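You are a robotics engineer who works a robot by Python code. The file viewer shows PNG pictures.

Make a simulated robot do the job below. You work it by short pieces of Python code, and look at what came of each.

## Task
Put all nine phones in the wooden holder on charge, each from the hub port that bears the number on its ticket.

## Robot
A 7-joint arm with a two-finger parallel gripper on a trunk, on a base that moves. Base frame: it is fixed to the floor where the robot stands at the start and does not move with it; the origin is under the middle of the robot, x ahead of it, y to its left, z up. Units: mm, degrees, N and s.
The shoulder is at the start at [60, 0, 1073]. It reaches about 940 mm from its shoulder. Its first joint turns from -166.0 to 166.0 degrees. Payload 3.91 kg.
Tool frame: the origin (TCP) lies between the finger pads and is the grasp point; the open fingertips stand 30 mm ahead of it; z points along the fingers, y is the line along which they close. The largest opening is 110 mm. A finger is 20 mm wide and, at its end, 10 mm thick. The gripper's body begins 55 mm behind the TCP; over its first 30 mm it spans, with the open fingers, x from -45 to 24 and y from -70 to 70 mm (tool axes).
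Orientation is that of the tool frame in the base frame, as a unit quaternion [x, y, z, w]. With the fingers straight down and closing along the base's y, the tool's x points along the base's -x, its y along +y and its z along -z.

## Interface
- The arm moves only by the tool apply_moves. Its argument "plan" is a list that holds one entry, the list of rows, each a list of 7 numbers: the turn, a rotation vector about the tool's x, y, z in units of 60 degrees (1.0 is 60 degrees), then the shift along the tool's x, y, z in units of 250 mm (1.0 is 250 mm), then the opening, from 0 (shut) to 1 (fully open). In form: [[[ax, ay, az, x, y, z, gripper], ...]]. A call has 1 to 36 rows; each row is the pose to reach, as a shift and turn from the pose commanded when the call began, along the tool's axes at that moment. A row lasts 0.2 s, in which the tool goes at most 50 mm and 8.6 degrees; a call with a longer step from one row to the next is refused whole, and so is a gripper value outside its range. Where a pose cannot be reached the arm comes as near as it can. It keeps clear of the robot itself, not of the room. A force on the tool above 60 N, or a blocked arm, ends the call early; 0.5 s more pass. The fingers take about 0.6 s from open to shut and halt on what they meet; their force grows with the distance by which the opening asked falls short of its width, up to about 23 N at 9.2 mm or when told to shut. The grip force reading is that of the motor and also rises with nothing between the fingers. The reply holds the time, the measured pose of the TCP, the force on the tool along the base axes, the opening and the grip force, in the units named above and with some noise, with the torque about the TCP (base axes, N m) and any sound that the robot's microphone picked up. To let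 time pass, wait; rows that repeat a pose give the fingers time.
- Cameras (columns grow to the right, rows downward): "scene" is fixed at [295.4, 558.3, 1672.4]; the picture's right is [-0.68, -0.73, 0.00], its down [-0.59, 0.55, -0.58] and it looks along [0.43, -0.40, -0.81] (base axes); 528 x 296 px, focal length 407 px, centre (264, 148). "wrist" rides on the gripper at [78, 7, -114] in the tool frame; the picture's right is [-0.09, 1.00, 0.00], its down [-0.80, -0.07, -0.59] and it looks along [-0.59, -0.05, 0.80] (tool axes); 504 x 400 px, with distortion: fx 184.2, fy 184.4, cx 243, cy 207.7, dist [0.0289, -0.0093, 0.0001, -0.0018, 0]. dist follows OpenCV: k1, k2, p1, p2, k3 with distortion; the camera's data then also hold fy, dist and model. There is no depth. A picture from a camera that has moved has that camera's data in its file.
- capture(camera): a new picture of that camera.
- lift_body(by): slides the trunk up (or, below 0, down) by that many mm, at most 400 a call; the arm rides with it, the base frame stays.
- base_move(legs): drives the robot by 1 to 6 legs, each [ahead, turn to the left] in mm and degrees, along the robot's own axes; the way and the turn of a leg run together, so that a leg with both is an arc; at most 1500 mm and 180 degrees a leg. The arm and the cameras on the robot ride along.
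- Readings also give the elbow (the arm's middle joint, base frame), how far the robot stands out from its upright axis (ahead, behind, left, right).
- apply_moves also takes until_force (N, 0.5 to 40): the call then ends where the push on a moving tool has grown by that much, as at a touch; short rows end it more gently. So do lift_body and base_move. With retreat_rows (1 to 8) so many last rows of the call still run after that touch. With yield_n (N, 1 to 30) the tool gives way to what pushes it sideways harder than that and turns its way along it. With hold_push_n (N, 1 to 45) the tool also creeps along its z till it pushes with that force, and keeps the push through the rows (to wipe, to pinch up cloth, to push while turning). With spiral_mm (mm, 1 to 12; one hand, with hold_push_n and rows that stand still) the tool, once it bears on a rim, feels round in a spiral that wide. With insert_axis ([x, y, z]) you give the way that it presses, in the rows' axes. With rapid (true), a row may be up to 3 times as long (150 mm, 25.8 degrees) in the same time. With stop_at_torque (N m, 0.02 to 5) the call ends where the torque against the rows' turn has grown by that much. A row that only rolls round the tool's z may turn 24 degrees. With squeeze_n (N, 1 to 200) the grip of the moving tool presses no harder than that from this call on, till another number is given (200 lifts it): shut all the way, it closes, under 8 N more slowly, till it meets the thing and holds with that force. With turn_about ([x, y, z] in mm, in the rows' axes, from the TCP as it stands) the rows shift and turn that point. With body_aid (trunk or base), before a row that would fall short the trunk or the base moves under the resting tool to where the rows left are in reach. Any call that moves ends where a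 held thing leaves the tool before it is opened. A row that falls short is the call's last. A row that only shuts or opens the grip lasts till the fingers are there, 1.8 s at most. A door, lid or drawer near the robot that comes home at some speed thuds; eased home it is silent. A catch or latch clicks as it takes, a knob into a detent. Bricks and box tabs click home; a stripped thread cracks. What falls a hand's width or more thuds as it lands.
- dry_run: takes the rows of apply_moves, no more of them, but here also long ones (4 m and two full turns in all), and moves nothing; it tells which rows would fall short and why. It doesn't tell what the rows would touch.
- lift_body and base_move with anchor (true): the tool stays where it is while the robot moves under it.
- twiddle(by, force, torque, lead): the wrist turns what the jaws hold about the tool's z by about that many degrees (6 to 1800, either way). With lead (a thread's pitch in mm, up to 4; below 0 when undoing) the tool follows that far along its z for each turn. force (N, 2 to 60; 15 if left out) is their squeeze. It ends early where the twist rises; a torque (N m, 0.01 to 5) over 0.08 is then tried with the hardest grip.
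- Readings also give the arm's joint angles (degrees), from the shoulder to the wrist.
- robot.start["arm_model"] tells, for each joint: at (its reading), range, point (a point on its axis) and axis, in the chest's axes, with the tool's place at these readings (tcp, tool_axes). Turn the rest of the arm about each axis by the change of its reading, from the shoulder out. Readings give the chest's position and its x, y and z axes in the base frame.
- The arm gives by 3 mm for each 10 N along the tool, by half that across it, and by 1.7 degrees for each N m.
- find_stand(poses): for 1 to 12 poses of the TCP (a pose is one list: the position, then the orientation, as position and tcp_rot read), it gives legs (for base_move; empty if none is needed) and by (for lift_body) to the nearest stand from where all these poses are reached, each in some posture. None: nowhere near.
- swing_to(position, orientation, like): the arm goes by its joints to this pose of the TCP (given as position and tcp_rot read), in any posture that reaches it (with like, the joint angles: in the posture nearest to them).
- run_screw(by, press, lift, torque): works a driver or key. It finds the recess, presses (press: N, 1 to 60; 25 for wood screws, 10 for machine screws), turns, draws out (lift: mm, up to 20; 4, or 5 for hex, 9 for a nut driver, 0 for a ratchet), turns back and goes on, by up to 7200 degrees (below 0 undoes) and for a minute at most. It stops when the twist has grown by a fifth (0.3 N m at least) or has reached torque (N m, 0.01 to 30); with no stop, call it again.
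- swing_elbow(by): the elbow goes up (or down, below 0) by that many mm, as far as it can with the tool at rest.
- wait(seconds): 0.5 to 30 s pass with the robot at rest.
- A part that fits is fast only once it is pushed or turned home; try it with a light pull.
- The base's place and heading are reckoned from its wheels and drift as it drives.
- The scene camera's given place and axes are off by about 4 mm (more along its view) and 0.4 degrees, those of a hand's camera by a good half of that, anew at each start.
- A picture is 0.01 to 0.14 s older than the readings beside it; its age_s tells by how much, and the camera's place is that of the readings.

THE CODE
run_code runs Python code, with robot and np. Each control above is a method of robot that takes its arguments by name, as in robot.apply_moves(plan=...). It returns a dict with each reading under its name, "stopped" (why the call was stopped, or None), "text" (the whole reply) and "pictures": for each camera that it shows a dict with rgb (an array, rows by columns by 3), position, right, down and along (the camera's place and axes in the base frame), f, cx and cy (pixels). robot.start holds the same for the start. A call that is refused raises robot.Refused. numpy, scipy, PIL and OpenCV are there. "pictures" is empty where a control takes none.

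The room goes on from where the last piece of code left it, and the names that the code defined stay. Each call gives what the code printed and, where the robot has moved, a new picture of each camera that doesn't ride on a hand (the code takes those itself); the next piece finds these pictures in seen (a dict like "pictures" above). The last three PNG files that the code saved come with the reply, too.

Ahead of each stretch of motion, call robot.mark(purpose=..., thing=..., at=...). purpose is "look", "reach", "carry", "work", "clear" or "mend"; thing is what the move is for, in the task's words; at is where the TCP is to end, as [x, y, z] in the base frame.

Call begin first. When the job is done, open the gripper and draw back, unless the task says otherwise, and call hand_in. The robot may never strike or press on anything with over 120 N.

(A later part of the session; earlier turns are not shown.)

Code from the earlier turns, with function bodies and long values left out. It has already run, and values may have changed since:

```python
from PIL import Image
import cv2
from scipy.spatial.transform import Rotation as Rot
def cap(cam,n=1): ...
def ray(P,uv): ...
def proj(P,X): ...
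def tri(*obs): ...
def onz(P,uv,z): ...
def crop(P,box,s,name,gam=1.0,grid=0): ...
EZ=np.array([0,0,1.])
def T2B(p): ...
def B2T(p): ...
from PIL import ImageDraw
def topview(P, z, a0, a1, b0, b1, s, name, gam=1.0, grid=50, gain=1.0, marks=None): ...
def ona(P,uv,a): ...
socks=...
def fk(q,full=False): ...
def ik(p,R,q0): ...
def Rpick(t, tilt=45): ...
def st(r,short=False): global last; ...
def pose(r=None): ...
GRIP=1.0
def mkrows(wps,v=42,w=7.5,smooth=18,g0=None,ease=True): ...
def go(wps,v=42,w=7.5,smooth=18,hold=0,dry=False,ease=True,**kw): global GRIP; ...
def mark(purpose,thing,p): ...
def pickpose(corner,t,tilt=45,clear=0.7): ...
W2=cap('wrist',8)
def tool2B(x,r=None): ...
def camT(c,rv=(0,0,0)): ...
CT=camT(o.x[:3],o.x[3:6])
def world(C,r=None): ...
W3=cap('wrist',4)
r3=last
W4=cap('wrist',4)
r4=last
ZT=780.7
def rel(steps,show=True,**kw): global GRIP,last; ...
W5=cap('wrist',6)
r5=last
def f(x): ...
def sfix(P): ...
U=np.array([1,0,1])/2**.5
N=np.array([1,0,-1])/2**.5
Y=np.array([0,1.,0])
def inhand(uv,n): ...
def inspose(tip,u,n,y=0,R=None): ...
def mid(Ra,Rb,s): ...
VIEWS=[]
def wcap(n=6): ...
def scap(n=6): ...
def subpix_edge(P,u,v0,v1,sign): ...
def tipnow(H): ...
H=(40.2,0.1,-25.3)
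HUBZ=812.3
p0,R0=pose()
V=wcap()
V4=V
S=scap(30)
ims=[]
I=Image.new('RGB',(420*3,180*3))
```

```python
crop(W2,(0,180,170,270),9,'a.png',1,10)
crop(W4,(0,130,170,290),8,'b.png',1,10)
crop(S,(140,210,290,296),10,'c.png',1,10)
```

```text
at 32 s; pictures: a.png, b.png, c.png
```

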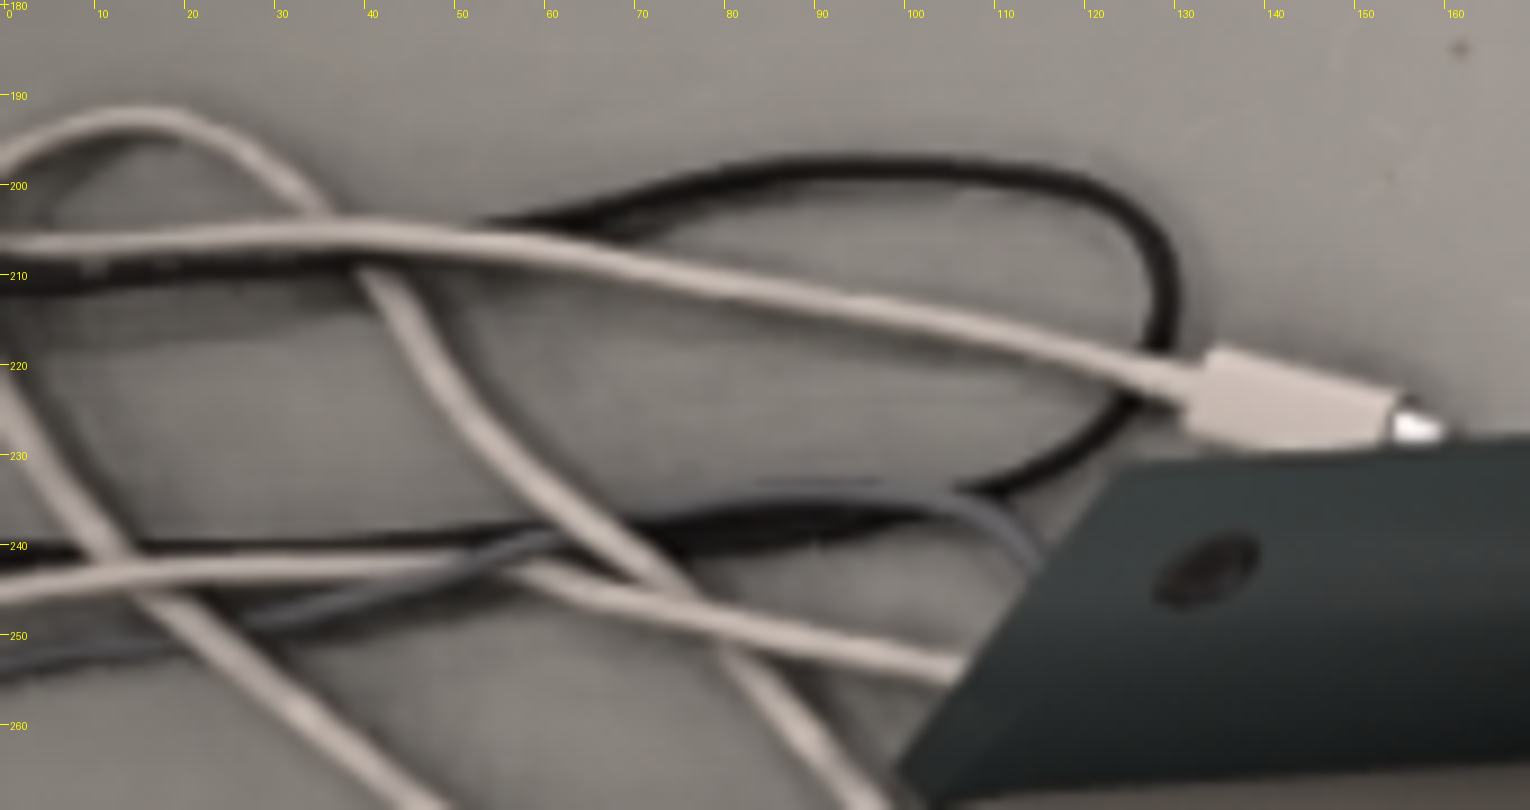

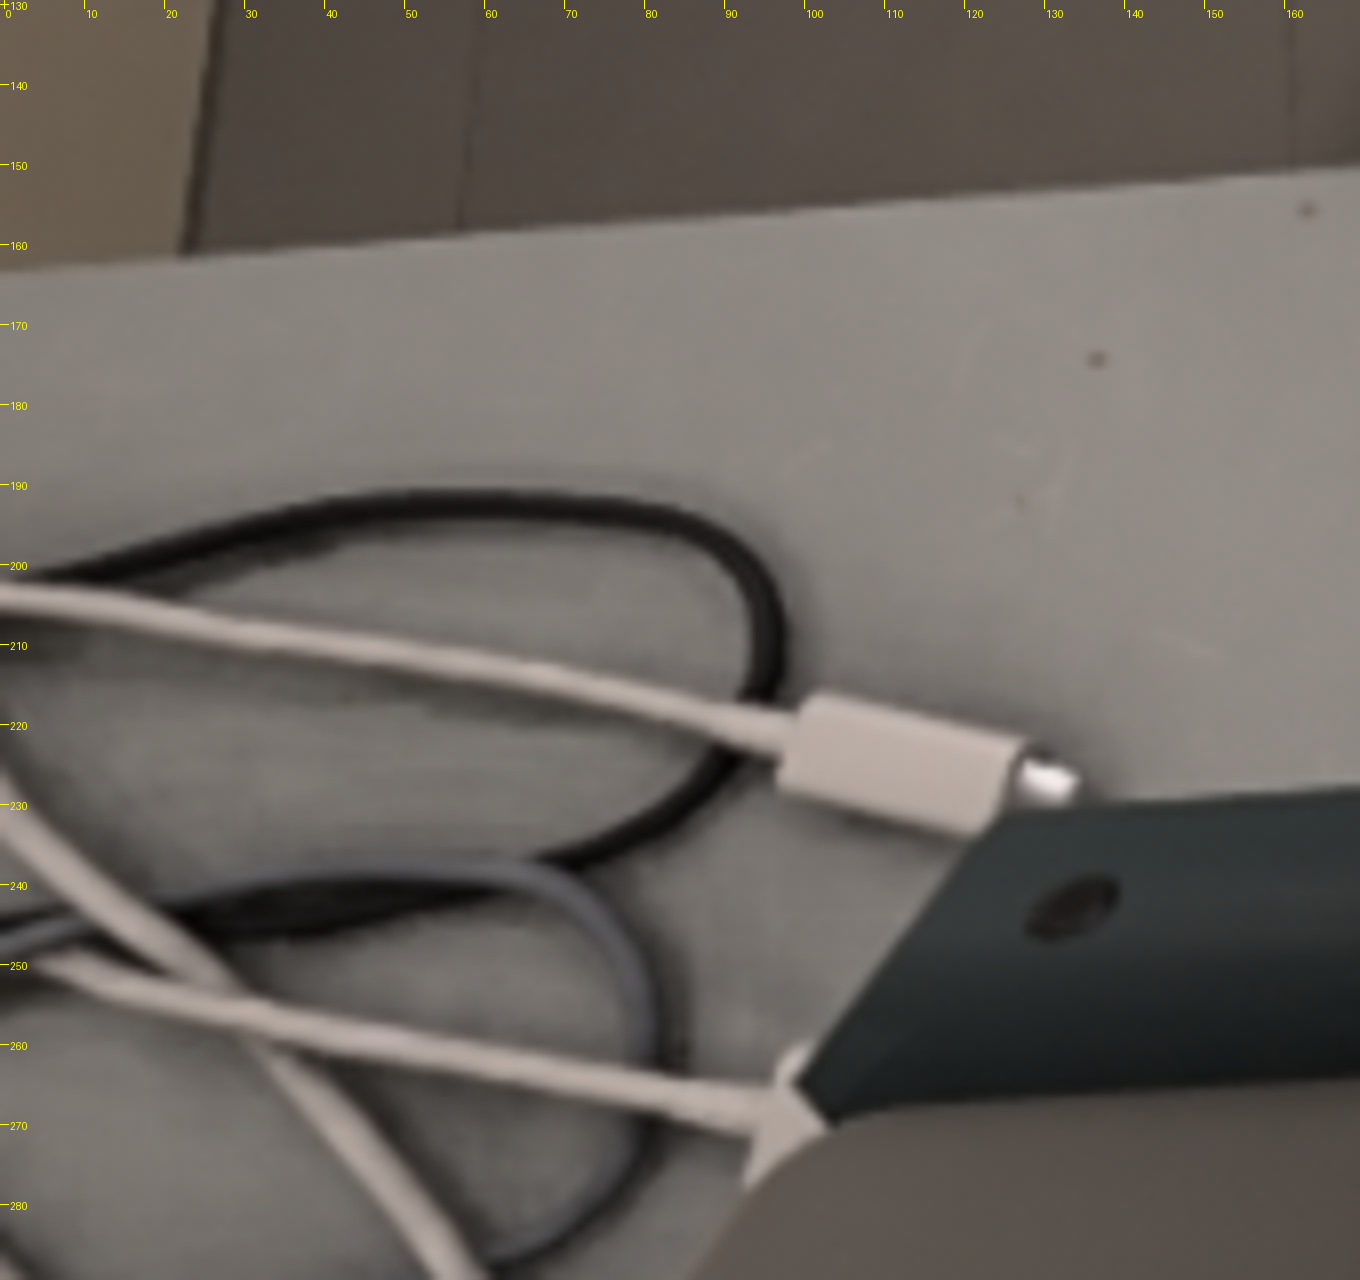

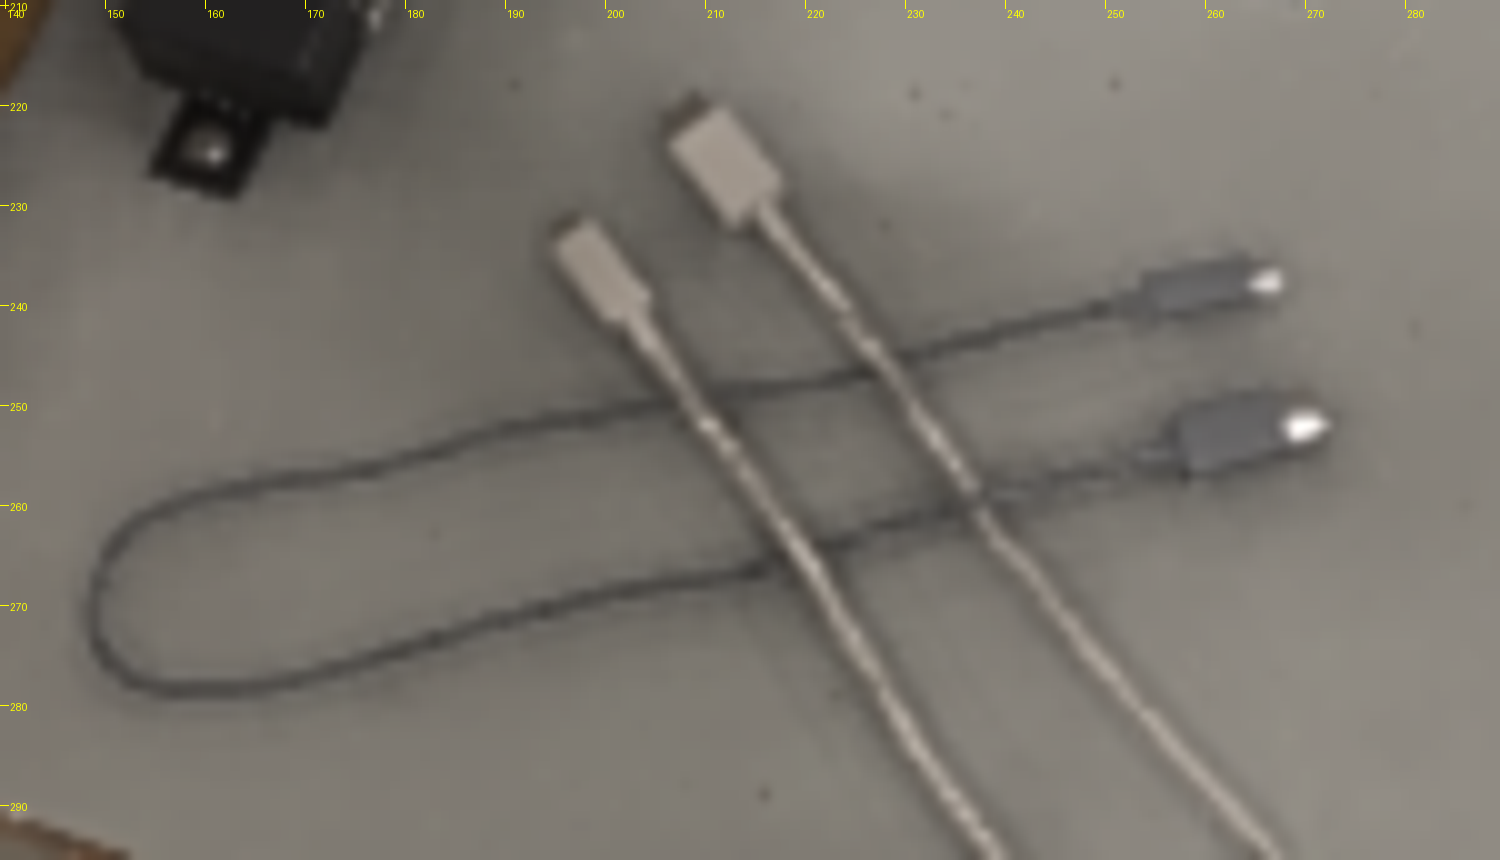

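```python
from scipy.ndimage import map_coordinates, gaussian_filter
from scipy.optimize import minimize
def tdir(deg): return np.array([np.cos(np.radians(deg)),np.sin(np.radians(deg)),0])
DIM={'A':(15.0,24.4,7.5),'C':(12,24,6),'M':(10,21,6),'P':(7,24,7)}
def fitplug(P,c,ang,kind,z=None,rng=5,drng=10,name='a.png',free=True,gam=0.8):
    w,l,h=DIM[kind]; z=ZT+h*0.75 if z is None else z
    im=gaussian_filter(np.sqrt(np.clip(P['rgb'],0,255)),(0.3,0.3,0))
    def samp(X):
        uv=proj(P,T2B(X)); return np.stack([map_coordinates(im[...,k],[uv[:,1],uv[:,0]],order=1,mode='nearest') for k in range(3)],1)
    def score(x):
        t=tdir(x[2]);s=np.cross(EZ,t);C=np.array([x[0],x[1],z]);w_,l_=x[3],x[4];tot=0
        k=np.linspace(-.42,.42,14)[:,None];k2=np.array([-.4,-.33,-.26,.26,.33,.4])[:,None]
        for E,n,wt in [(C+s*w_/2+k*l_*t,s,1),(C-s*w_/2+k*l_*t,-s,1),(C+t*l_/2+k*w_*s,t,.5),(C-t*l_/2+k2*w_*s,-t,.5)]:
            tot+=wt*np.sqrt(np.linalg.norm((samp(E+n*.7)-samp(E-n*.7)).mean(0))+1e-3)
        return tot-0.02*((w_-w)**2+(l_-l)**2)
    cand=[(score([c[0]+da,c[1]+db,ang+dd,w,l]),[c[0]+da,c[1]+db,ang+dd,w,l]) for da in np.arange(-rng,rng+.1,1.25) for db in np.arange(-rng,rng+.1,1.25) for dd in np.arange(-drng,drng+.1,5)]
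    cand.sort(key=lambda k:-k[0]);best=None
    for s_,x0 in cand[:3]:
        o=minimize(lambda x:-score(x),x0,method='Nelder-Mead',options=dict(initial_simplex=np.array(x0)+np.r_[np.zeros((1,5)),np.diag([.6,.6,2,.5,.5])],xatol=.03,fatol=1e-4))
        if best is None or o.fun<best.fun:best=o
    x=best.x; showplug(P,x,z,name,gam); print('fit a,b,ang,w,l',x,'score %.2f'%-best.fun); return x
def showplug(P,x,z,name='a.png',gam=0.8,half=45,s=8):
    a0,a1,b0,b1=x[0]-half,x[0]+half,x[1]-half,x[1]+half
    I=topview(P,z,a0,a1,b0,b1,s,None,grid=10,gam=gam);D=ImageDraw.Draw(I)
    t=tdir(x[2]);sd=np.cross(EZ,t);C=np.array([x[0],x[1],0])
    pts=[C+t*x[4]/2*i+sd*x[3]/2*j for i,j in[(1,1),(1,-1),(-1,-1),(-1,1),(1,1)]]
    D.line([((b1-p[1])*s,(a1-p[0])*s) for p in pts],fill=(255,0,0),width=1); I.save(name)
topview(S,785,540,900,-120,180,3.5,'b.png',grid=20)
def hoverpose(c,ang,h=45,back=5):
    t=tdir(ang); p,R=pickpose(np.array([c[0],c[1],0])-t*back,t,clear=0); return p+[0,0,h],R
x=fitplug(S,(640,18),-152,'A',rng=7.5)
```

```text
fit a,b,ang,w,l [ 643.7   14.3 -147.7   15.5   23.9] score 2.85
at 32 s; pictures: b.png, a.png
```

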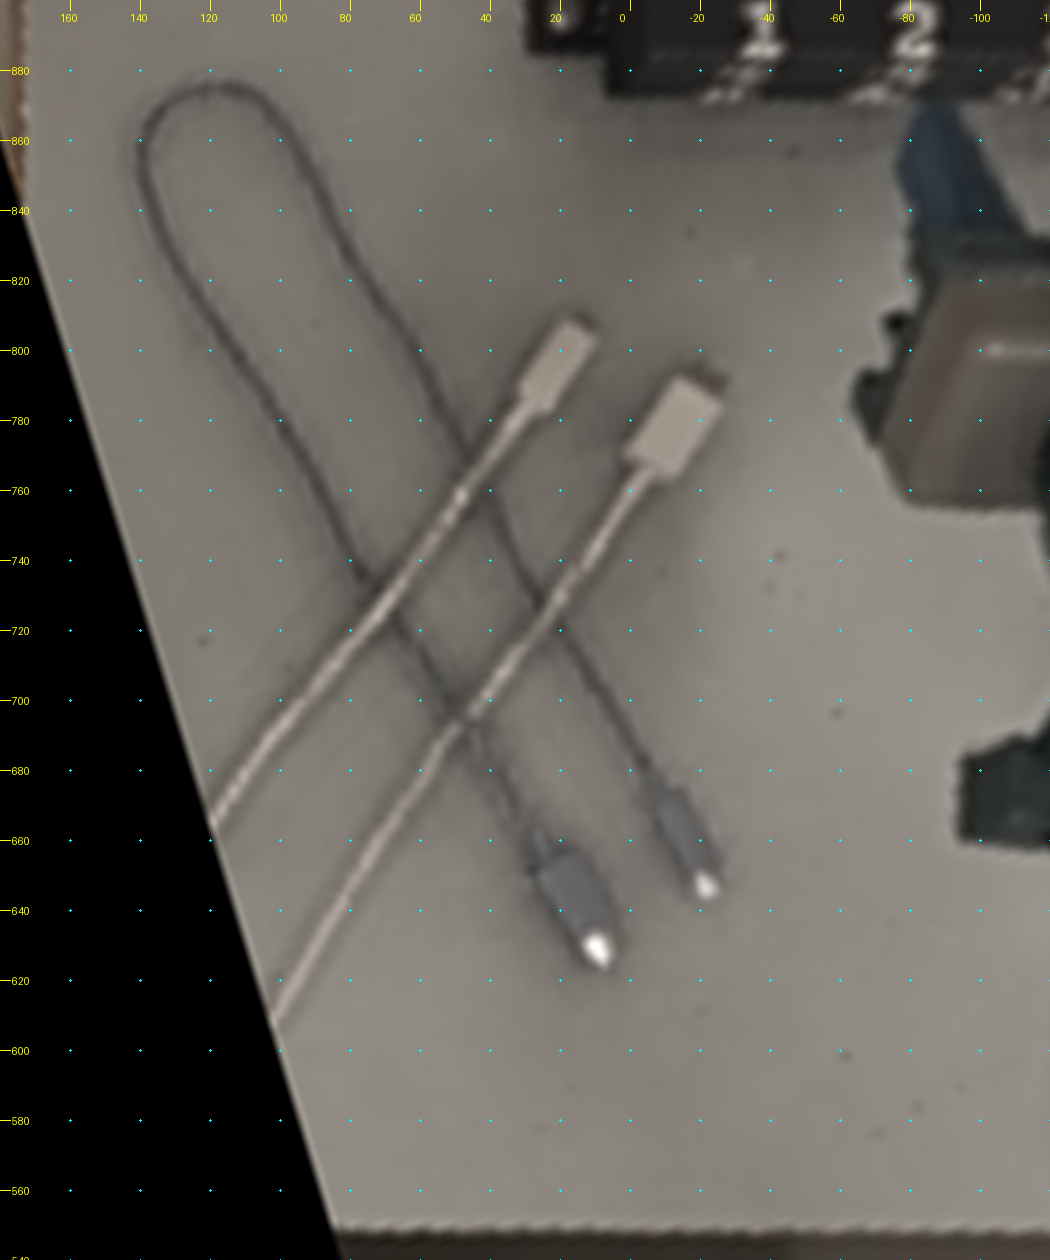

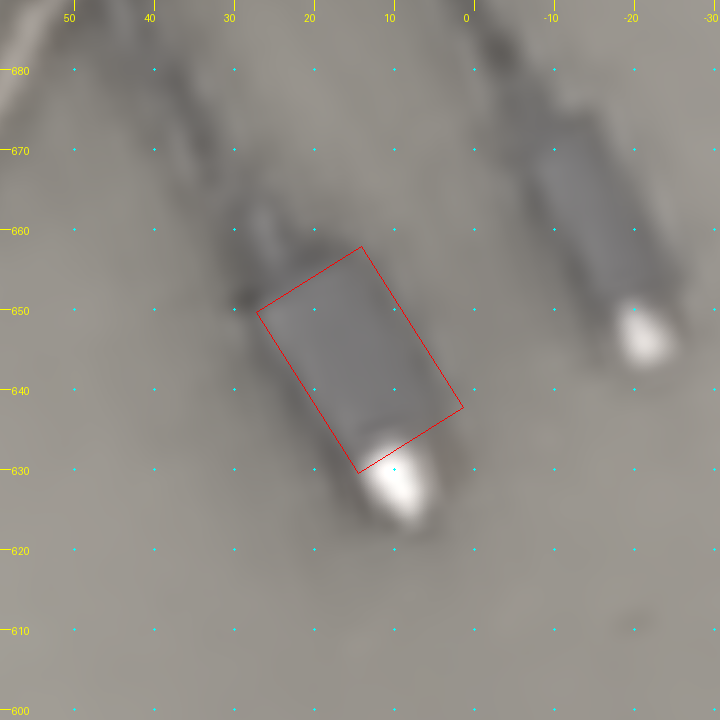

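```python
def approach(c,ang,thing,via=(),h=40,g=0.28,back=5,dry=True):
    p,R=hoverpose(c,ang,h,back); wp=list(via)+[(p+[0,0,25],R,g),(p,R,g)]
    if dry:
        r=go(wp,dry=True)
        if 'every row is in reach' not in r['text']: raise RuntimeError('not in reach')
    mark('reach',thing,p); go(wp)
    return wcap()
V=approach(x[:2],-150,'USB plug of the left grey cable')
x=fitplug(V,x[:2],-150,'A')
crop(V,(0,60,504,260),3,'b.png',0.9,20)
```

```text
16 every row is in reach
t 35.6 P [659.9  24.6 848.1] F [ 0.7  0.8 -0.3] w 31.9 gf 0.0 q [-34  54  -5  92   3  78  -3] stop None
    ["joints allow a turn about the tool's z of: [220.0, -220.0]"]
fit a,b,ang,w,l [ 640.1   19.8 -148.2   15.3   24. ] score 3.38
at 36 s; pictures: scene, a.png, b.png
```

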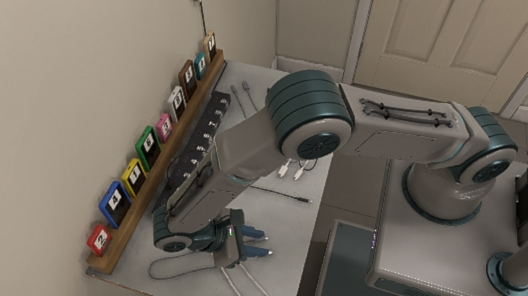

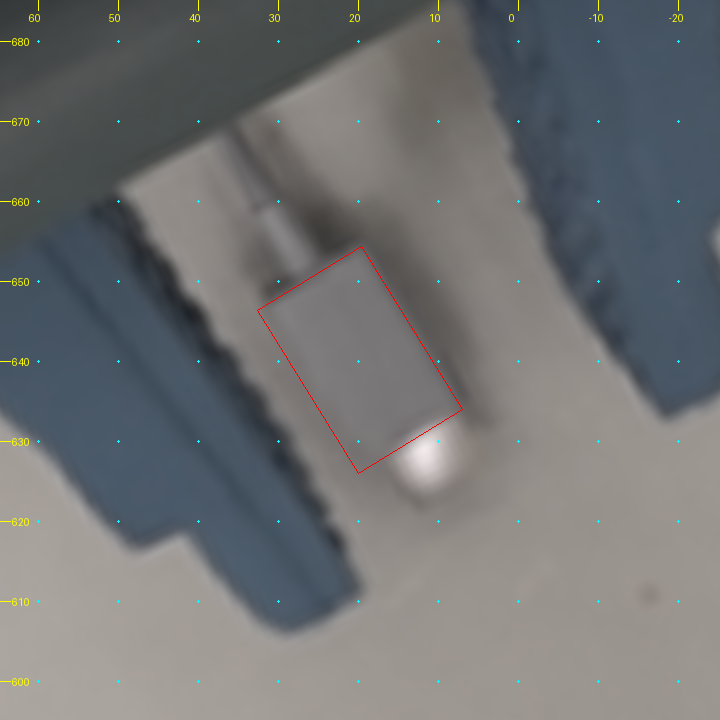

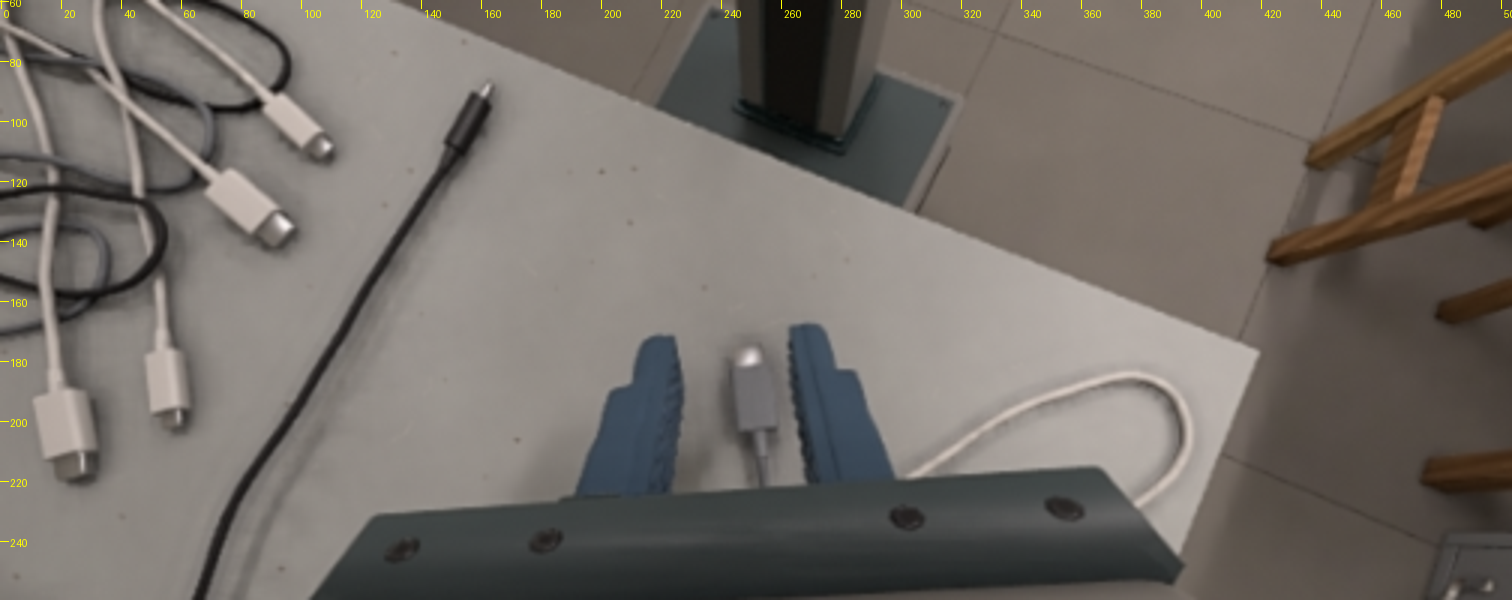

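```python
def grasp(x,kind,thing,back=5,g=None,clear=0.6):
    w,l,h=DIM[kind]; g=(w+11)/110 if g is None else g
    p,R=hoverpose(x[:2],x[2],0,back); mark('reach',thing,p)
    go([(p+[0,0,14],R,g),(p+[0,0,4],R,g)],v=22,smooth=8)
    d=p+[0,0,clear]-pose()[0]
    r=rel([(d*[.8,.8,.7],g-3/110),(d,g-6/110),(d,g-6/110)])
    fz=r['contact_force'][2]; dz=pose()[0][2]-p[2]
    up=fz/5+0.3 if fz>1.5 else (min(0,clear-dz) if dz>clear+0.5 else 0)
    print('height over contact %.1f, fz %.1f, up %.1f'%(dz,fz,up))
    rel([((0,0,up),w/110),((0,0,up),0),((0,0,up),0)])
    return wcap()
def fithand(V,kind,n0,u0=19,name='a.png'):
    """rectified view of the plug's top face in hand coordinates (u up, y left)"""
    w,l,h=DIM[kind]; s=12; n=n0+h*0.45
    uu=52-(np.arange(60*s)+.5)/s; yy=20-(np.arange(40*s)+.5)/s; A,B=np.meshgrid(uu,yy,indexing='ij')
    X=A[...,None]*U+B[...,None]*Y+n*N; uv=proj(CT,X).astype(np.float32)
    im=cv2.remap(V['rgb'].astype(np.float32),uv[...,0],uv[...,1],cv2.INTER_CUBIC)
    I=Image.fromarray((np.clip(im/255,0,1)**0.7*255).astype(np.uint8));D=ImageDraw.Draw(I)
    for u in range(-5,52,5):
        D.line([(0,(52-u)*s),(12,(52-u)*s)],fill=(255,255,0));D.text((14,(52-u)*s-5),str(u),fill=(255,255,0))
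        for y in range(-15,20,5): D.ellipse([(20-y)*s-1,(52-u)*s-1,(20-y)*s+1,(52-u)*s+1],fill=(0,255,255) if y else (255,0,0))
    if name: I.save(name)
    return I
V=grasp(x,'A','USB plug of the left grey cable')
n0=ZT+4-pose()[0][2]; print('n',n0); fithand(V,'A',n0)
```

```text
t 36.5 P [658.3  29.4 811.1] F [-0.2  0.  -0.4] w 25.8 gf 0.0 q [-35  58  -4  92   2  75  -3] stop None
    ["joints allow a turn about the tool's z of: [220.0, -220.0]"]
t 37.1 P [654.4  29.1 810.9] F [ 0.3 -0.1  0.6] w 19.8 gf 0.1 q [-35  58  -4  92   2  75  -3] stop None
    ["joints allow a turn about the tool's z of: [220.0, -220.0]"]
height over contact 1.9, fz 0.6, up -1.3
t 37.8 P [655.7  30.  809.3] F [ 0.2 -0.3  1.2] w 14.8 gf 23.1 q [-35  59  -4  91   2  75  -3] stop None
    ['mean force: [0.1, -0.75, 1.37]', "joints allow a turn about the tool's z of: [220.0, -220.0]"]
n -24.59999999999991
at 38 s; pictures: scene, a.png
```

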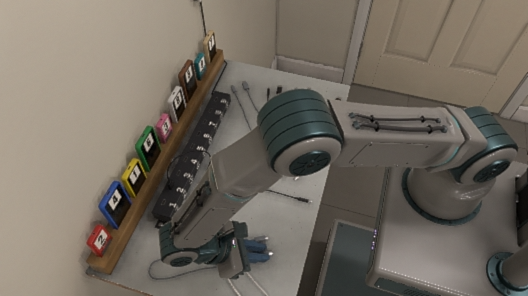

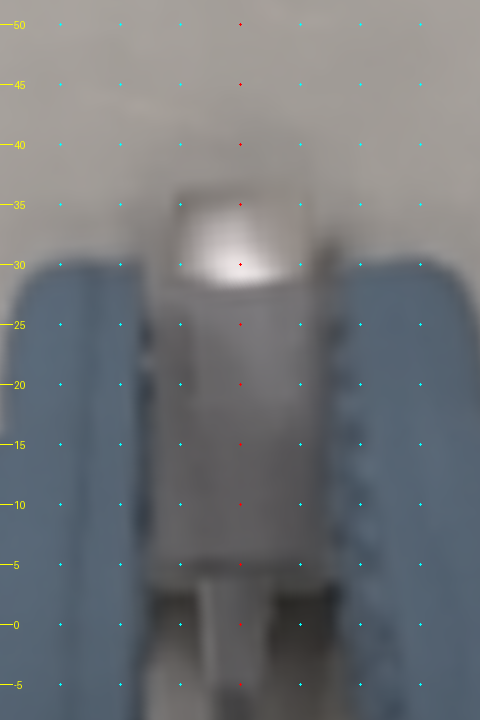

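```python
a=topview(VIEWS[-2],ZT,560,680,-90,60,5,None,grid=10);b=topview(VIEWS[-1],ZT,560,680,-90,60,5,None,grid=10)
I=Image.new('RGB',(1500,600));I.paste(a,(0,0));I.paste(b,(750,0));I.save('a.png')
for Q in VIEWS: 
    Rb=Rot.from_quat(Q['r']['tcp_rot']).as_matrix(); print(Rb.T@(Q['raw']['position']-Q['r']['position']),B2T(Q['raw']['position']-Q['r']['position']-Rb@[78,7,-114]), np.degrees(Rot.from_matrix(np.stack([Q['raw'][k] for k in('right','down','along')],1)@np.stack([Q[k] for k in('right','down','along')],1).T).as_rotvec())@Rb)
```

```text
[  79.5    7.3 -113.5] [-0.7  0.3 -1.4] [-0.3  0.1 -0.1]
[  77.5    6.7 -113.6] [ 0.7 -0.2  0.1] [-0.2  0.  -0. ]
[  78.1    6.7 -114.5] [-0.4 -0.3  0.3] [-0.2 -0.   0. ]
[  80.3    6.1 -113.3] [-1.  -0.9 -2.2] [-0.4 -0.  -0.1]
[  77.7    6.6 -113.4] [ 0.7 -0.4 -0.2] [-0.  -0.1 -0.2]
[  80.6    6.3 -114.8] [-2.3 -0.6 -1.5] [-0.1  0.1 -0.1]
[  78.7    6.3 -112.5] [-1.  -1.3 -0.6] [-0.  -0.1 -0. ]
[  79.7    7.5 -113.5] [-1.6 -0.4  0.8] [-0.1 -0.1 -0.1]
at 38 s; pictures: a.png
```

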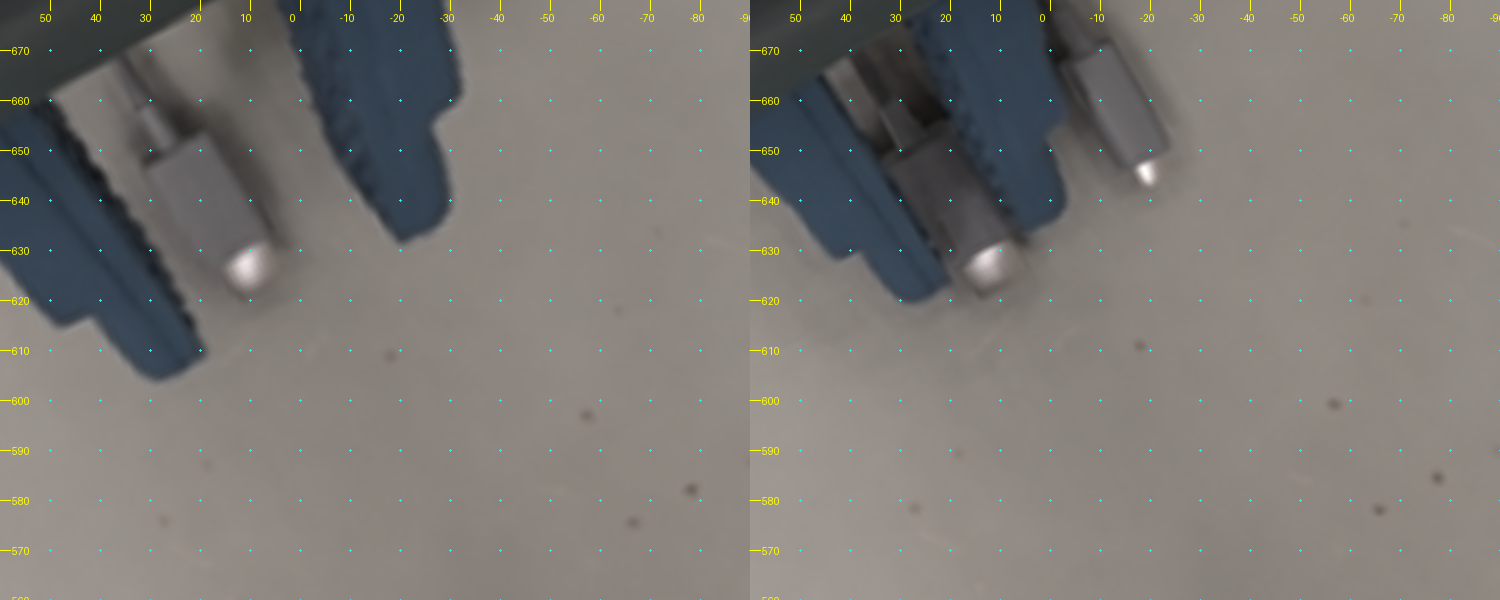

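```python
np.set_printoptions(precision=2,suppress=True)
CH=np.array(last['chest axes']).T; CP=np.array(last['chest position']); print(CP,CH)
D1=[];D2=[]
for Q in VIEWS:
    pf,Rf=fk(np.array(Q['r']['joint angles'])); pf=CP+CH@pf;Rf=CH@Rf
    Rb=Rot.from_quat(Q['r']['tcp_rot']).as_matrix()
    pc=Q['raw']['position']-Rb@[78,7,-114]
    print(B2T(Q['r']['position']),'tcp-fk',B2T(Q['r']['position']-pf),'cam-fk',B2T(pc-pf),'rot',np.degrees(Rot.from_matrix(Rb@Rf.T).as_rotvec()))
for r_,W_ in ((r3,W3),(r4,W4),(r5,W5)):
    pf,Rf=fk(np.array(r_['joint angles'])); pf=CP+CH@pf;Rf=CH@Rf;Rb=Rot.from_quat(r_['tcp_rot']).as_matrix();pc=W_['position']-Rb@[78,7,-114]
    print(B2T(r_['position']),'tcp-fk',B2T(r_['position']-pf),'cam-fk',B2T(pc-pf),'fk',B2T(pf))
np.set_printoptions(precision=1,suppress=True)
```

```text
[ 302.   -37.7 1073.5] [[ 0.89 -0.47 -0.  ]
 [ 0.47  0.89  0.  ]
 [ 0.   -0.    1.  ]]
[878.82 -73.76 904.6 ] tcp-fk [-1.79 -1.32 -0.34] cam-fk [-2.46 -0.98 -1.74] rot [-0.08 -0.01 -0.01]
[881.61 -64.68 856.2 ] tcp-fk [-0.98 -0.43  0.02] cam-fk [-0.32 -0.68  0.07] rot [ 0.03 -0.05  0.04]
[881.69 -67.46 851.7 ] tcp-fk [-1.99 -1.37 -1.43] cam-fk [-2.38 -1.67 -1.17] rot [-0.06  0.06  0.02]
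[876.  -63.9 842.8] tcp-fk [-1.29 -0.73  0.51] cam-fk [-2.28 -1.63 -1.66] rot [-0.09 -0.06 -0.04]
[876.09 -63.95 842.8 ] tcp-fk [-1.74 -0.54  0.2 ] cam-fk [-1.08 -0.97  0.01] rot [0.08 0.06 0.07]
[801.58 -54.12 903.2 ] tcp-fk [ 0.14 -0.5   0.58] cam-fk [-2.21 -1.12 -0.89] rot [0.07 0.05 0.01]
[659.9   24.65 848.1 ] tcp-fk [-2.47  0.45 -0.31] cam-fk [-3.46 -0.88 -0.88] rot [-0.02  0.17 -0.03]
[655.66  30.04 809.3 ] tcp-fk [-1.26 -0.3  -1.23] cam-fk [-2.84 -0.7  -0.44] rot [-0.    0.12 -0.11]
[605.13 -87.07 816.  ] tcp-fk [-1.85 -0.9  -1.12] cam-fk [-2.32 -1.97 -1.07] fk [606.99 -86.17 817.12]
[606.87 -86.2  809.  ] tcp-fk [-0.36 -0.35 -0.05] cam-fk [-2.44 -0.7  -0.64] fk [607.23 -85.85 809.05]
[603.62 -85.68 810.  ] tcp-fk [-1.51  1.28  0.36] cam-fk [-2.75 -0.03 -1.16] fk [605.13 -86.96 809.64]
at 38 s; pictures: none, as the robot has not moved
```

```python
OFF_FK=T2B([-1.4,-0.4,-0.25]);OFF_CAM=T2B([0.8,0.6,0.65]); CP0=np.array([302.15,-37.7,1073.5]);CH0=np.array([[0.8852,0.4653,0],[-0.4653,0.8852,0],[0,0,1]]).T
RAW=[]
def fuse(r):
    r=dict(r); c=robot.capture(camera='wrist')['pictures']['wrist']
    pf,Rf=fk(np.array(r['joint angles'])); cp=CP0.copy()
    if abs(r['chest position'][2]-cp[2])>0.35: cp[2]=r['chest position'][2]
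    pf=cp+CH0@pf+OFF_FK;Rf=CH0@Rf
    Rm=Rot.concatenate([Rot.from_quat(r['tcp_rot']),Rot.from_matrix(Rf)]).mean()
    pc=c['position']-Rm.apply([78,7,-114])+OFF_CAM; pt=np.array(r['position'])
    RAW.append((r['joint angles'],pt,pc,pf))
    r['raw_position']=pt; r['position']=0.4*pf+0.3*pt+0.3*pc; r['tcp_rot']=Rm.as_quat(); return r
def st(r,show=True):
    global last
    last=r=fuse(r)
    if not show: return
    mf=B2T(r['mean force']) if 'mean force' in r else None
    print('t',r['time_s'],'P',B2T(r['position']),'F',B2T(r['contact_force']),'mF',mf,'w',r['grip_width'],'q',np.round(r['joint angles']).astype(int))
    extra=[l for l in r['text'].split('\n') if not any(l.startswith(k) for k in ('time_s','position','tcp_rot','contact_force','wrist_torque','grip_width','gripper_force','joint angles','elbow','trunk travel','robot x','stands out','chest','mean force','joints allow'))]
    if extra: print('   ',extra)
def rel(steps,show=True,**kw):
    global GRIP
    p0,R0=pose(); rows=[[0,0,0,*[float(x) for x in R0.T@np.array(d,float)/250],float(g)] for d,g in steps]
    r=robot.apply_moves(plan=[rows],**kw); GRIP=rows[-1][6]; st(r,show); return last
t=tdir(x[2]); up=np.array([0,0,0.4])
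mark('mend','USB plug of the left grey cable',pose()[0]-3*t)
rel([(0*t,0.17),(-3*t+up,0.17),(-3*t+up,0.17),(-3*t+up,0),(-3*t+up,0)])
V=wcap(); n0=ZT+4-pose()[0][2]; print('n',n0); fithand(V,'A',n0)
```

```text
t 39.3 P [657.3  32.5 811.1] F [0.3 0.6 0.5] mF [-0.1 -0.2 -0.2] w 14.9 q [-35  59  -4  91   3  75  -3]
n -26.383216258961397
at 39 s; pictures: scene, a.png
```

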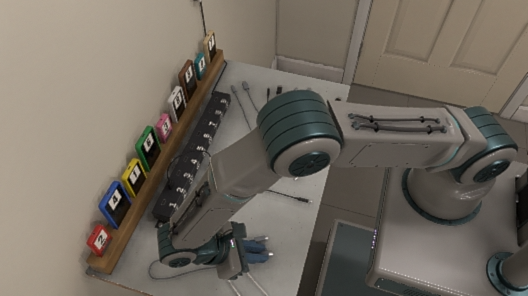

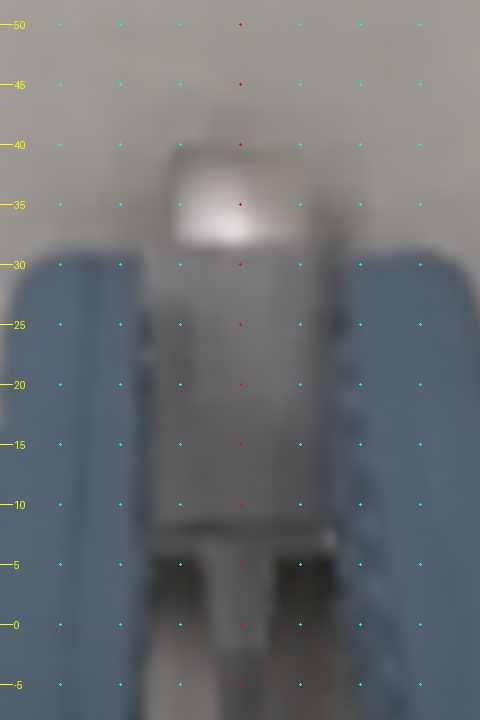

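```python
HUBZ=812.2; PORT={i:np.array([903.4,-65.6-43.3*(i-2),HUBZ]) for i in range(1,10)}
H=(40.3,0.0,-25.0)
p0,R0=pose()
p,R=inspose(PORT[1]+[0,0,10],H[0],H[2])
wp=[(p0+[12,0,35],R0,0),(np.array([765,-20,890.]),mid(R0,R,.55),0),(p+[-8,0,28],R,0),(p,R,0)]
go(wp,dry=True)
mark('carry','USB plug of the grey cable to hub port 1',p)
go(wp,v=36,w=7)
V=wcap(); crop(V,(0,0,504,260),3,'a.png',0.8,20)
S=scap(); crop(S,(60,100,360,296),5,'b.png',0.9,20)
def portview(V,c,name='c.png',half=65,s=8,gam=0.55,da=35):
    return topview(V,c[2],c[0]-da,c[0]+22,c[1]-half,c[1]+half,s,name,grid=10,gam=gam,marks=[c])
portview(V,PORT[1]); print(tipnow(H))
```

```text
16 every row is in reach
t 43.3 P [878.8 -22.7 861. ] F [ 0.2  0.2 -0.7] mF None w 14.9 q [-40  47 -23 114  10 -20  18]
[903.7 -23.  820.6]
at 43 s; pictures: scene, a.png, b.png, c.png
```

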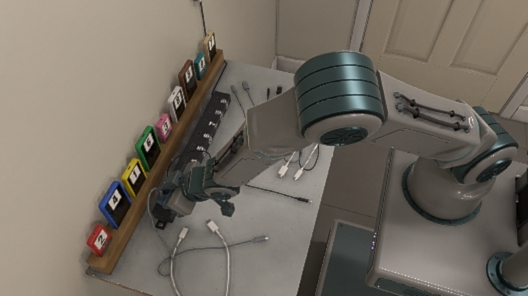

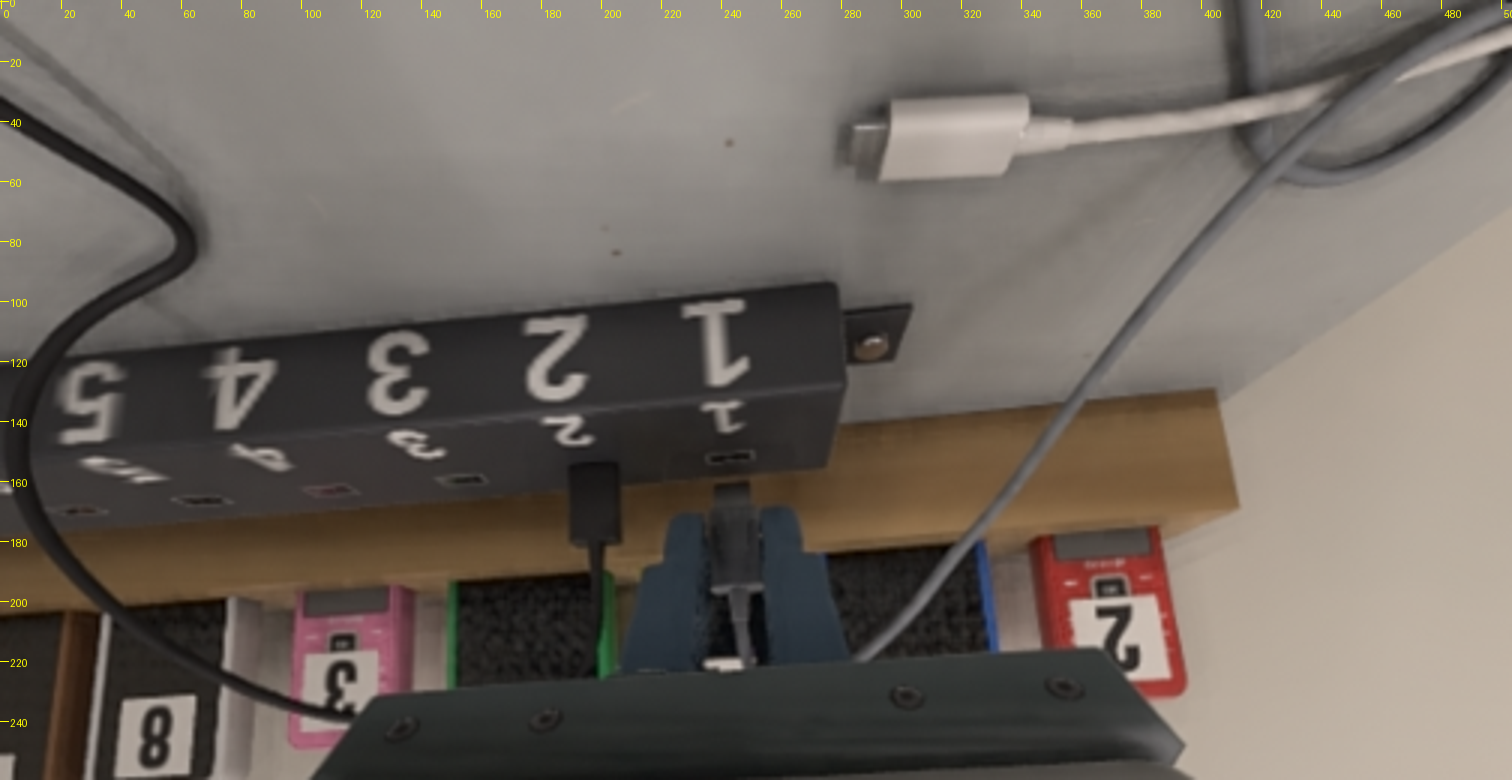

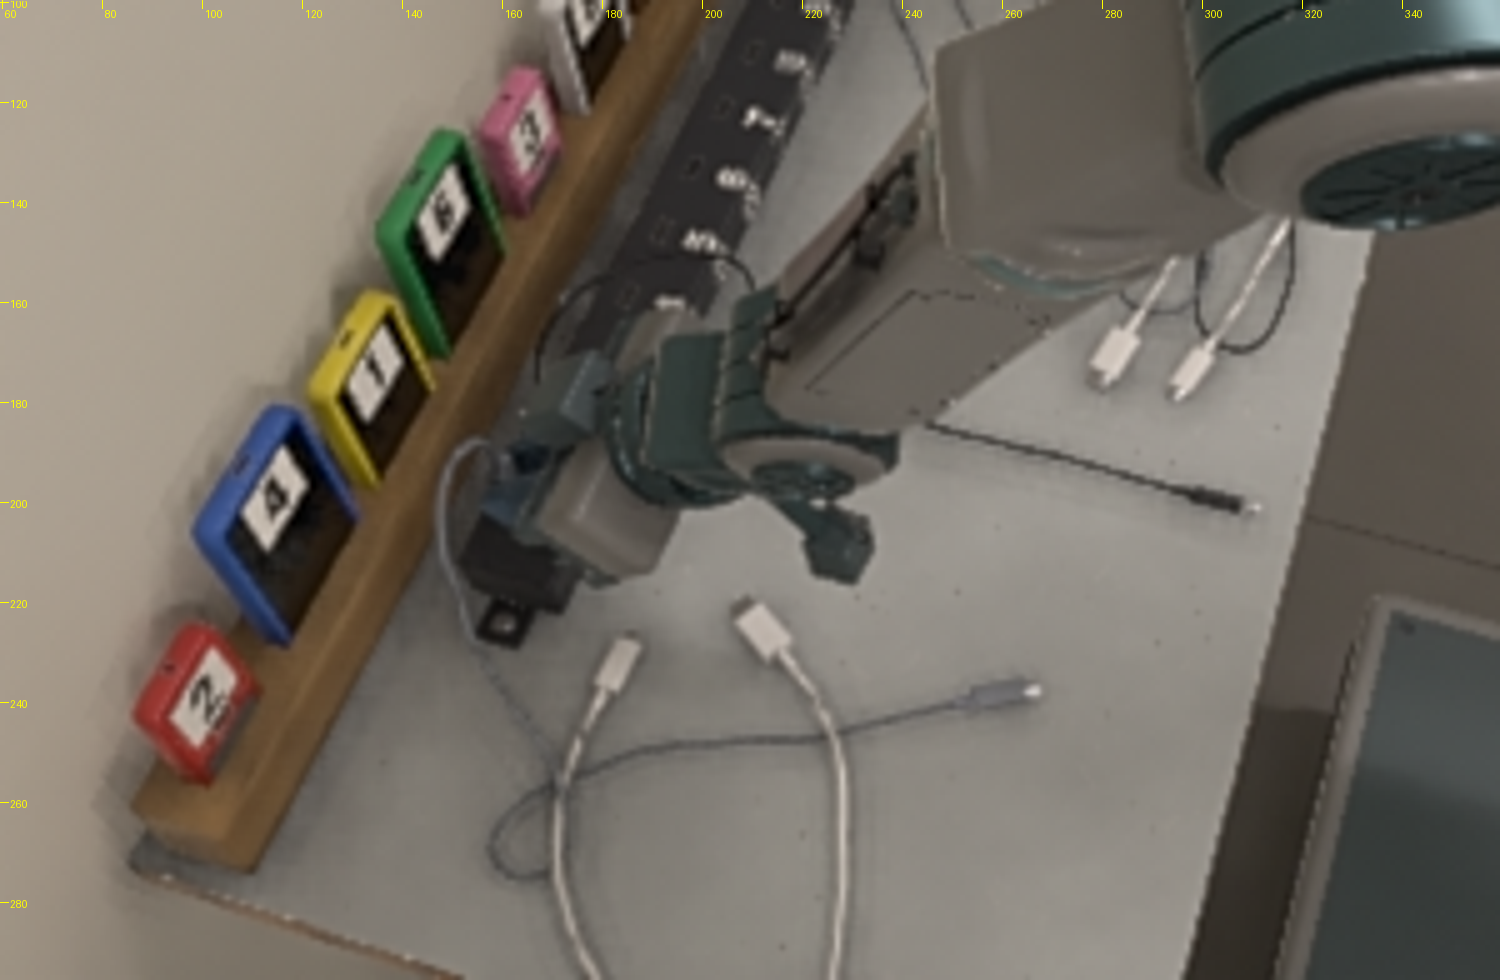

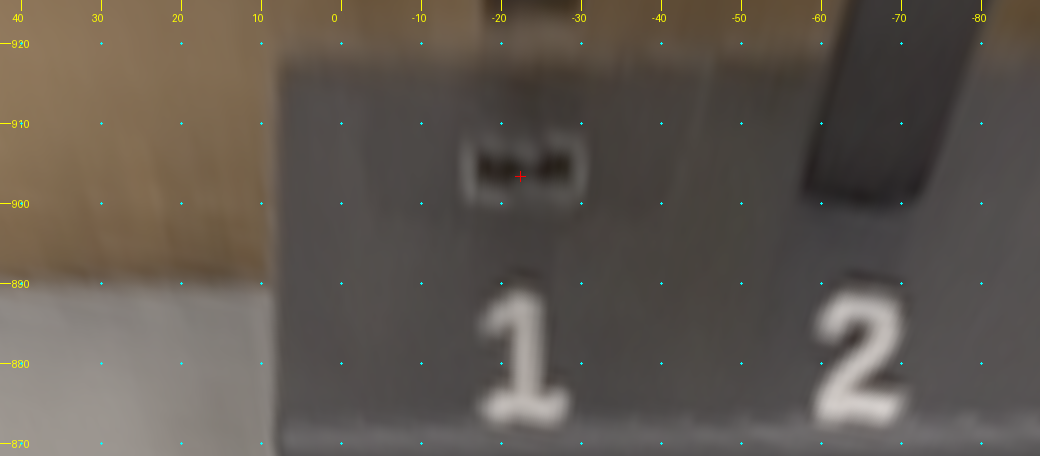

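```python
def push(H,target,depth,thing,force=12,step=2.0):
    tip=tipnow(H); d=np.array(target,float)-tip; gap=-d[2]; d[2]=0
    mark('work',thing,pose()[0]+d-[0,0,gap+depth])
    zs=np.arange(step,gap+depth+force/3+1,step)
    r=rel([(d+[0,0,-z],0) for z in zs],until_force=force)
    t=tipnow(H); print('tip',t,'depth %.1f'%(target[2]-t[2]),'torque',B2T(r['wrist_torque'])*1000); return r
push(H,[903.8,-22.9,HUBZ],8.8,'USB plug into hub port 1')
V=wcap(); crop(V,(175,115,320,215),8,'a.png',0.6,5)
```

```text
t 45.6 P [879.3 -21.9 853. ] F [-1.6 -0.8  3.8] mF None w 14.9 q [-39  48 -22 114  10 -21  19]
    ["stopped in row 9: the force on the tool changed by as much as was asked; the commanded pose now lies on the row's line, as far along as the tool got"]
tip [904.5 -21.8 812.8] depth -0.6 torque [ -48.8 -110.1   20. ]
at 46 s; pictures: scene, a.png
```

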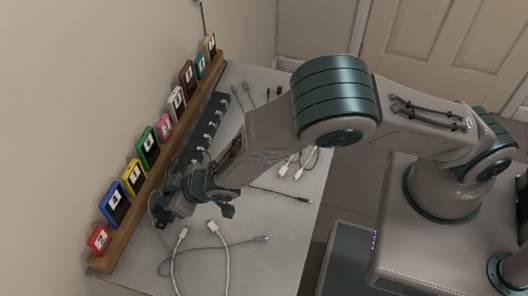

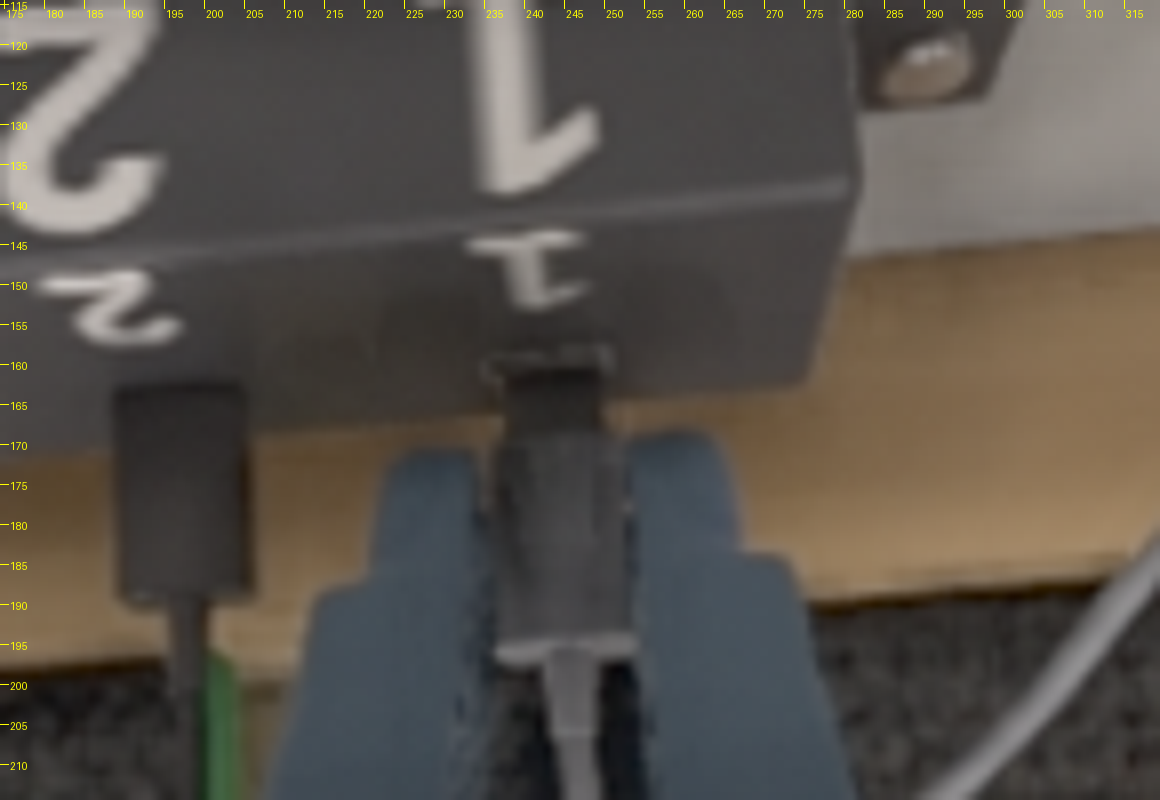

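```python
def profile(V,kind,n0,ys):
    w,l,h=DIM[kind]; n=n0+h*0.5
    uu=np.arange(-4,46,.25); out=[]
    for y in ys:
        uv=proj(CT,uu[:,None]*U+y*Y+n*N); out.append(map_coordinates(V['rgb'].mean(2),[uv[:,1],uv[:,0]],order=3))
    return uu,np.mean(out,0)
import matplotlib; matplotlib.use('Agg'); import matplotlib.pyplot as plt
fig,ax=plt.subplots(figsize=(14,6))
for nm,Q in [('black table',W5),('black hub',VIEWS[0]),('grey table',VIEWS[-3]),('grey hover',VIEWS[-2]),('grey touch',VIEWS[-1])]:
    uu,pr=profile(Q,'A',-25,[-5,-4.5,-4,4,4.5,5]); ax.plot(uu,pr,label=nm)
ax.legend();ax.set_xticks(range(-4,46,2));ax.grid();fig.savefig('b.png');plt.close(fig)
I=Image.new('RGB',(480*3,720))
for i,Q in enumerate([dict(W5,rgb=W5['rgb']*2),dict(VIEWS[0],rgb=VIEWS[0]['rgb']*2.5),dict(VIEWS[-2],rgb=VIEWS[-2]['rgb']*1.5)]): I.paste(fithand(Q,'A',-25,name=None),(480*i,0))
I.save('a.png')
```

```text
Traceback (most recent call last):
  File "code36", line 8, in <module>
    import matplotlib; matplotlib.use('Agg'); import matplotlib.pyplot as plt
    ^^^^^^^^^^^^^^^^^
ModuleNotFoundError: No module named 'matplotlib'
at 46 s; pictures: none, as the robot has not moved
```

```python
def plot(curves,name,x0,x1,y0,y1,xs=2):
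    Wd,Hd=1400,600;I=Image.new('RGB',(Wd,Hd),'white');D=ImageDraw.Draw(I);cols=['red','blue','green','black','orange','purple','brown']
    for x in np.arange(x0,x1,xs): X=(x-x0)/(x1-x0)*Wd;D.line([(X,0),(X,Hd)],fill=(220,220,220));D.text((X+2,Hd-12),'%g'%x,fill='black')
    for i,(nm,xx,yy) in enumerate(curves):
        D.line(list(zip((xx-x0)/(x1-x0)*Wd,Hd-(yy-y0)/(y1-y0)*Hd)),fill=cols[i%7],width=2);D.text((600,10+12*i),nm,fill=cols[i%7])
    I.save(name)
plot([(nm,*profile(Q,'A',-25,[-5,-4.5,-4,4,4.5,5])) for nm,Q in [('black table',W5),('black hub',VIEWS[0]),('grey table',VIEWS[-3]),('grey hover',VIEWS[-2]),('grey touch',VIEWS[-1])]],'b.png',-4,46,0,150)
I=Image.new('RGB',(480*3,720))
for i,Q in enumerate([dict(W5,rgb=W5['rgb']*2),dict(VIEWS[0],rgb=VIEWS[0]['rgb']*2.5),dict(VIEWS[-2],rgb=VIEWS[-2]['rgb']*1.5)]): I.paste(fithand(Q,'A',-25,name=None),(480*i,0))
I.save('a.png')
```

```text
at 46 s; pictures: b.png, a.png
```

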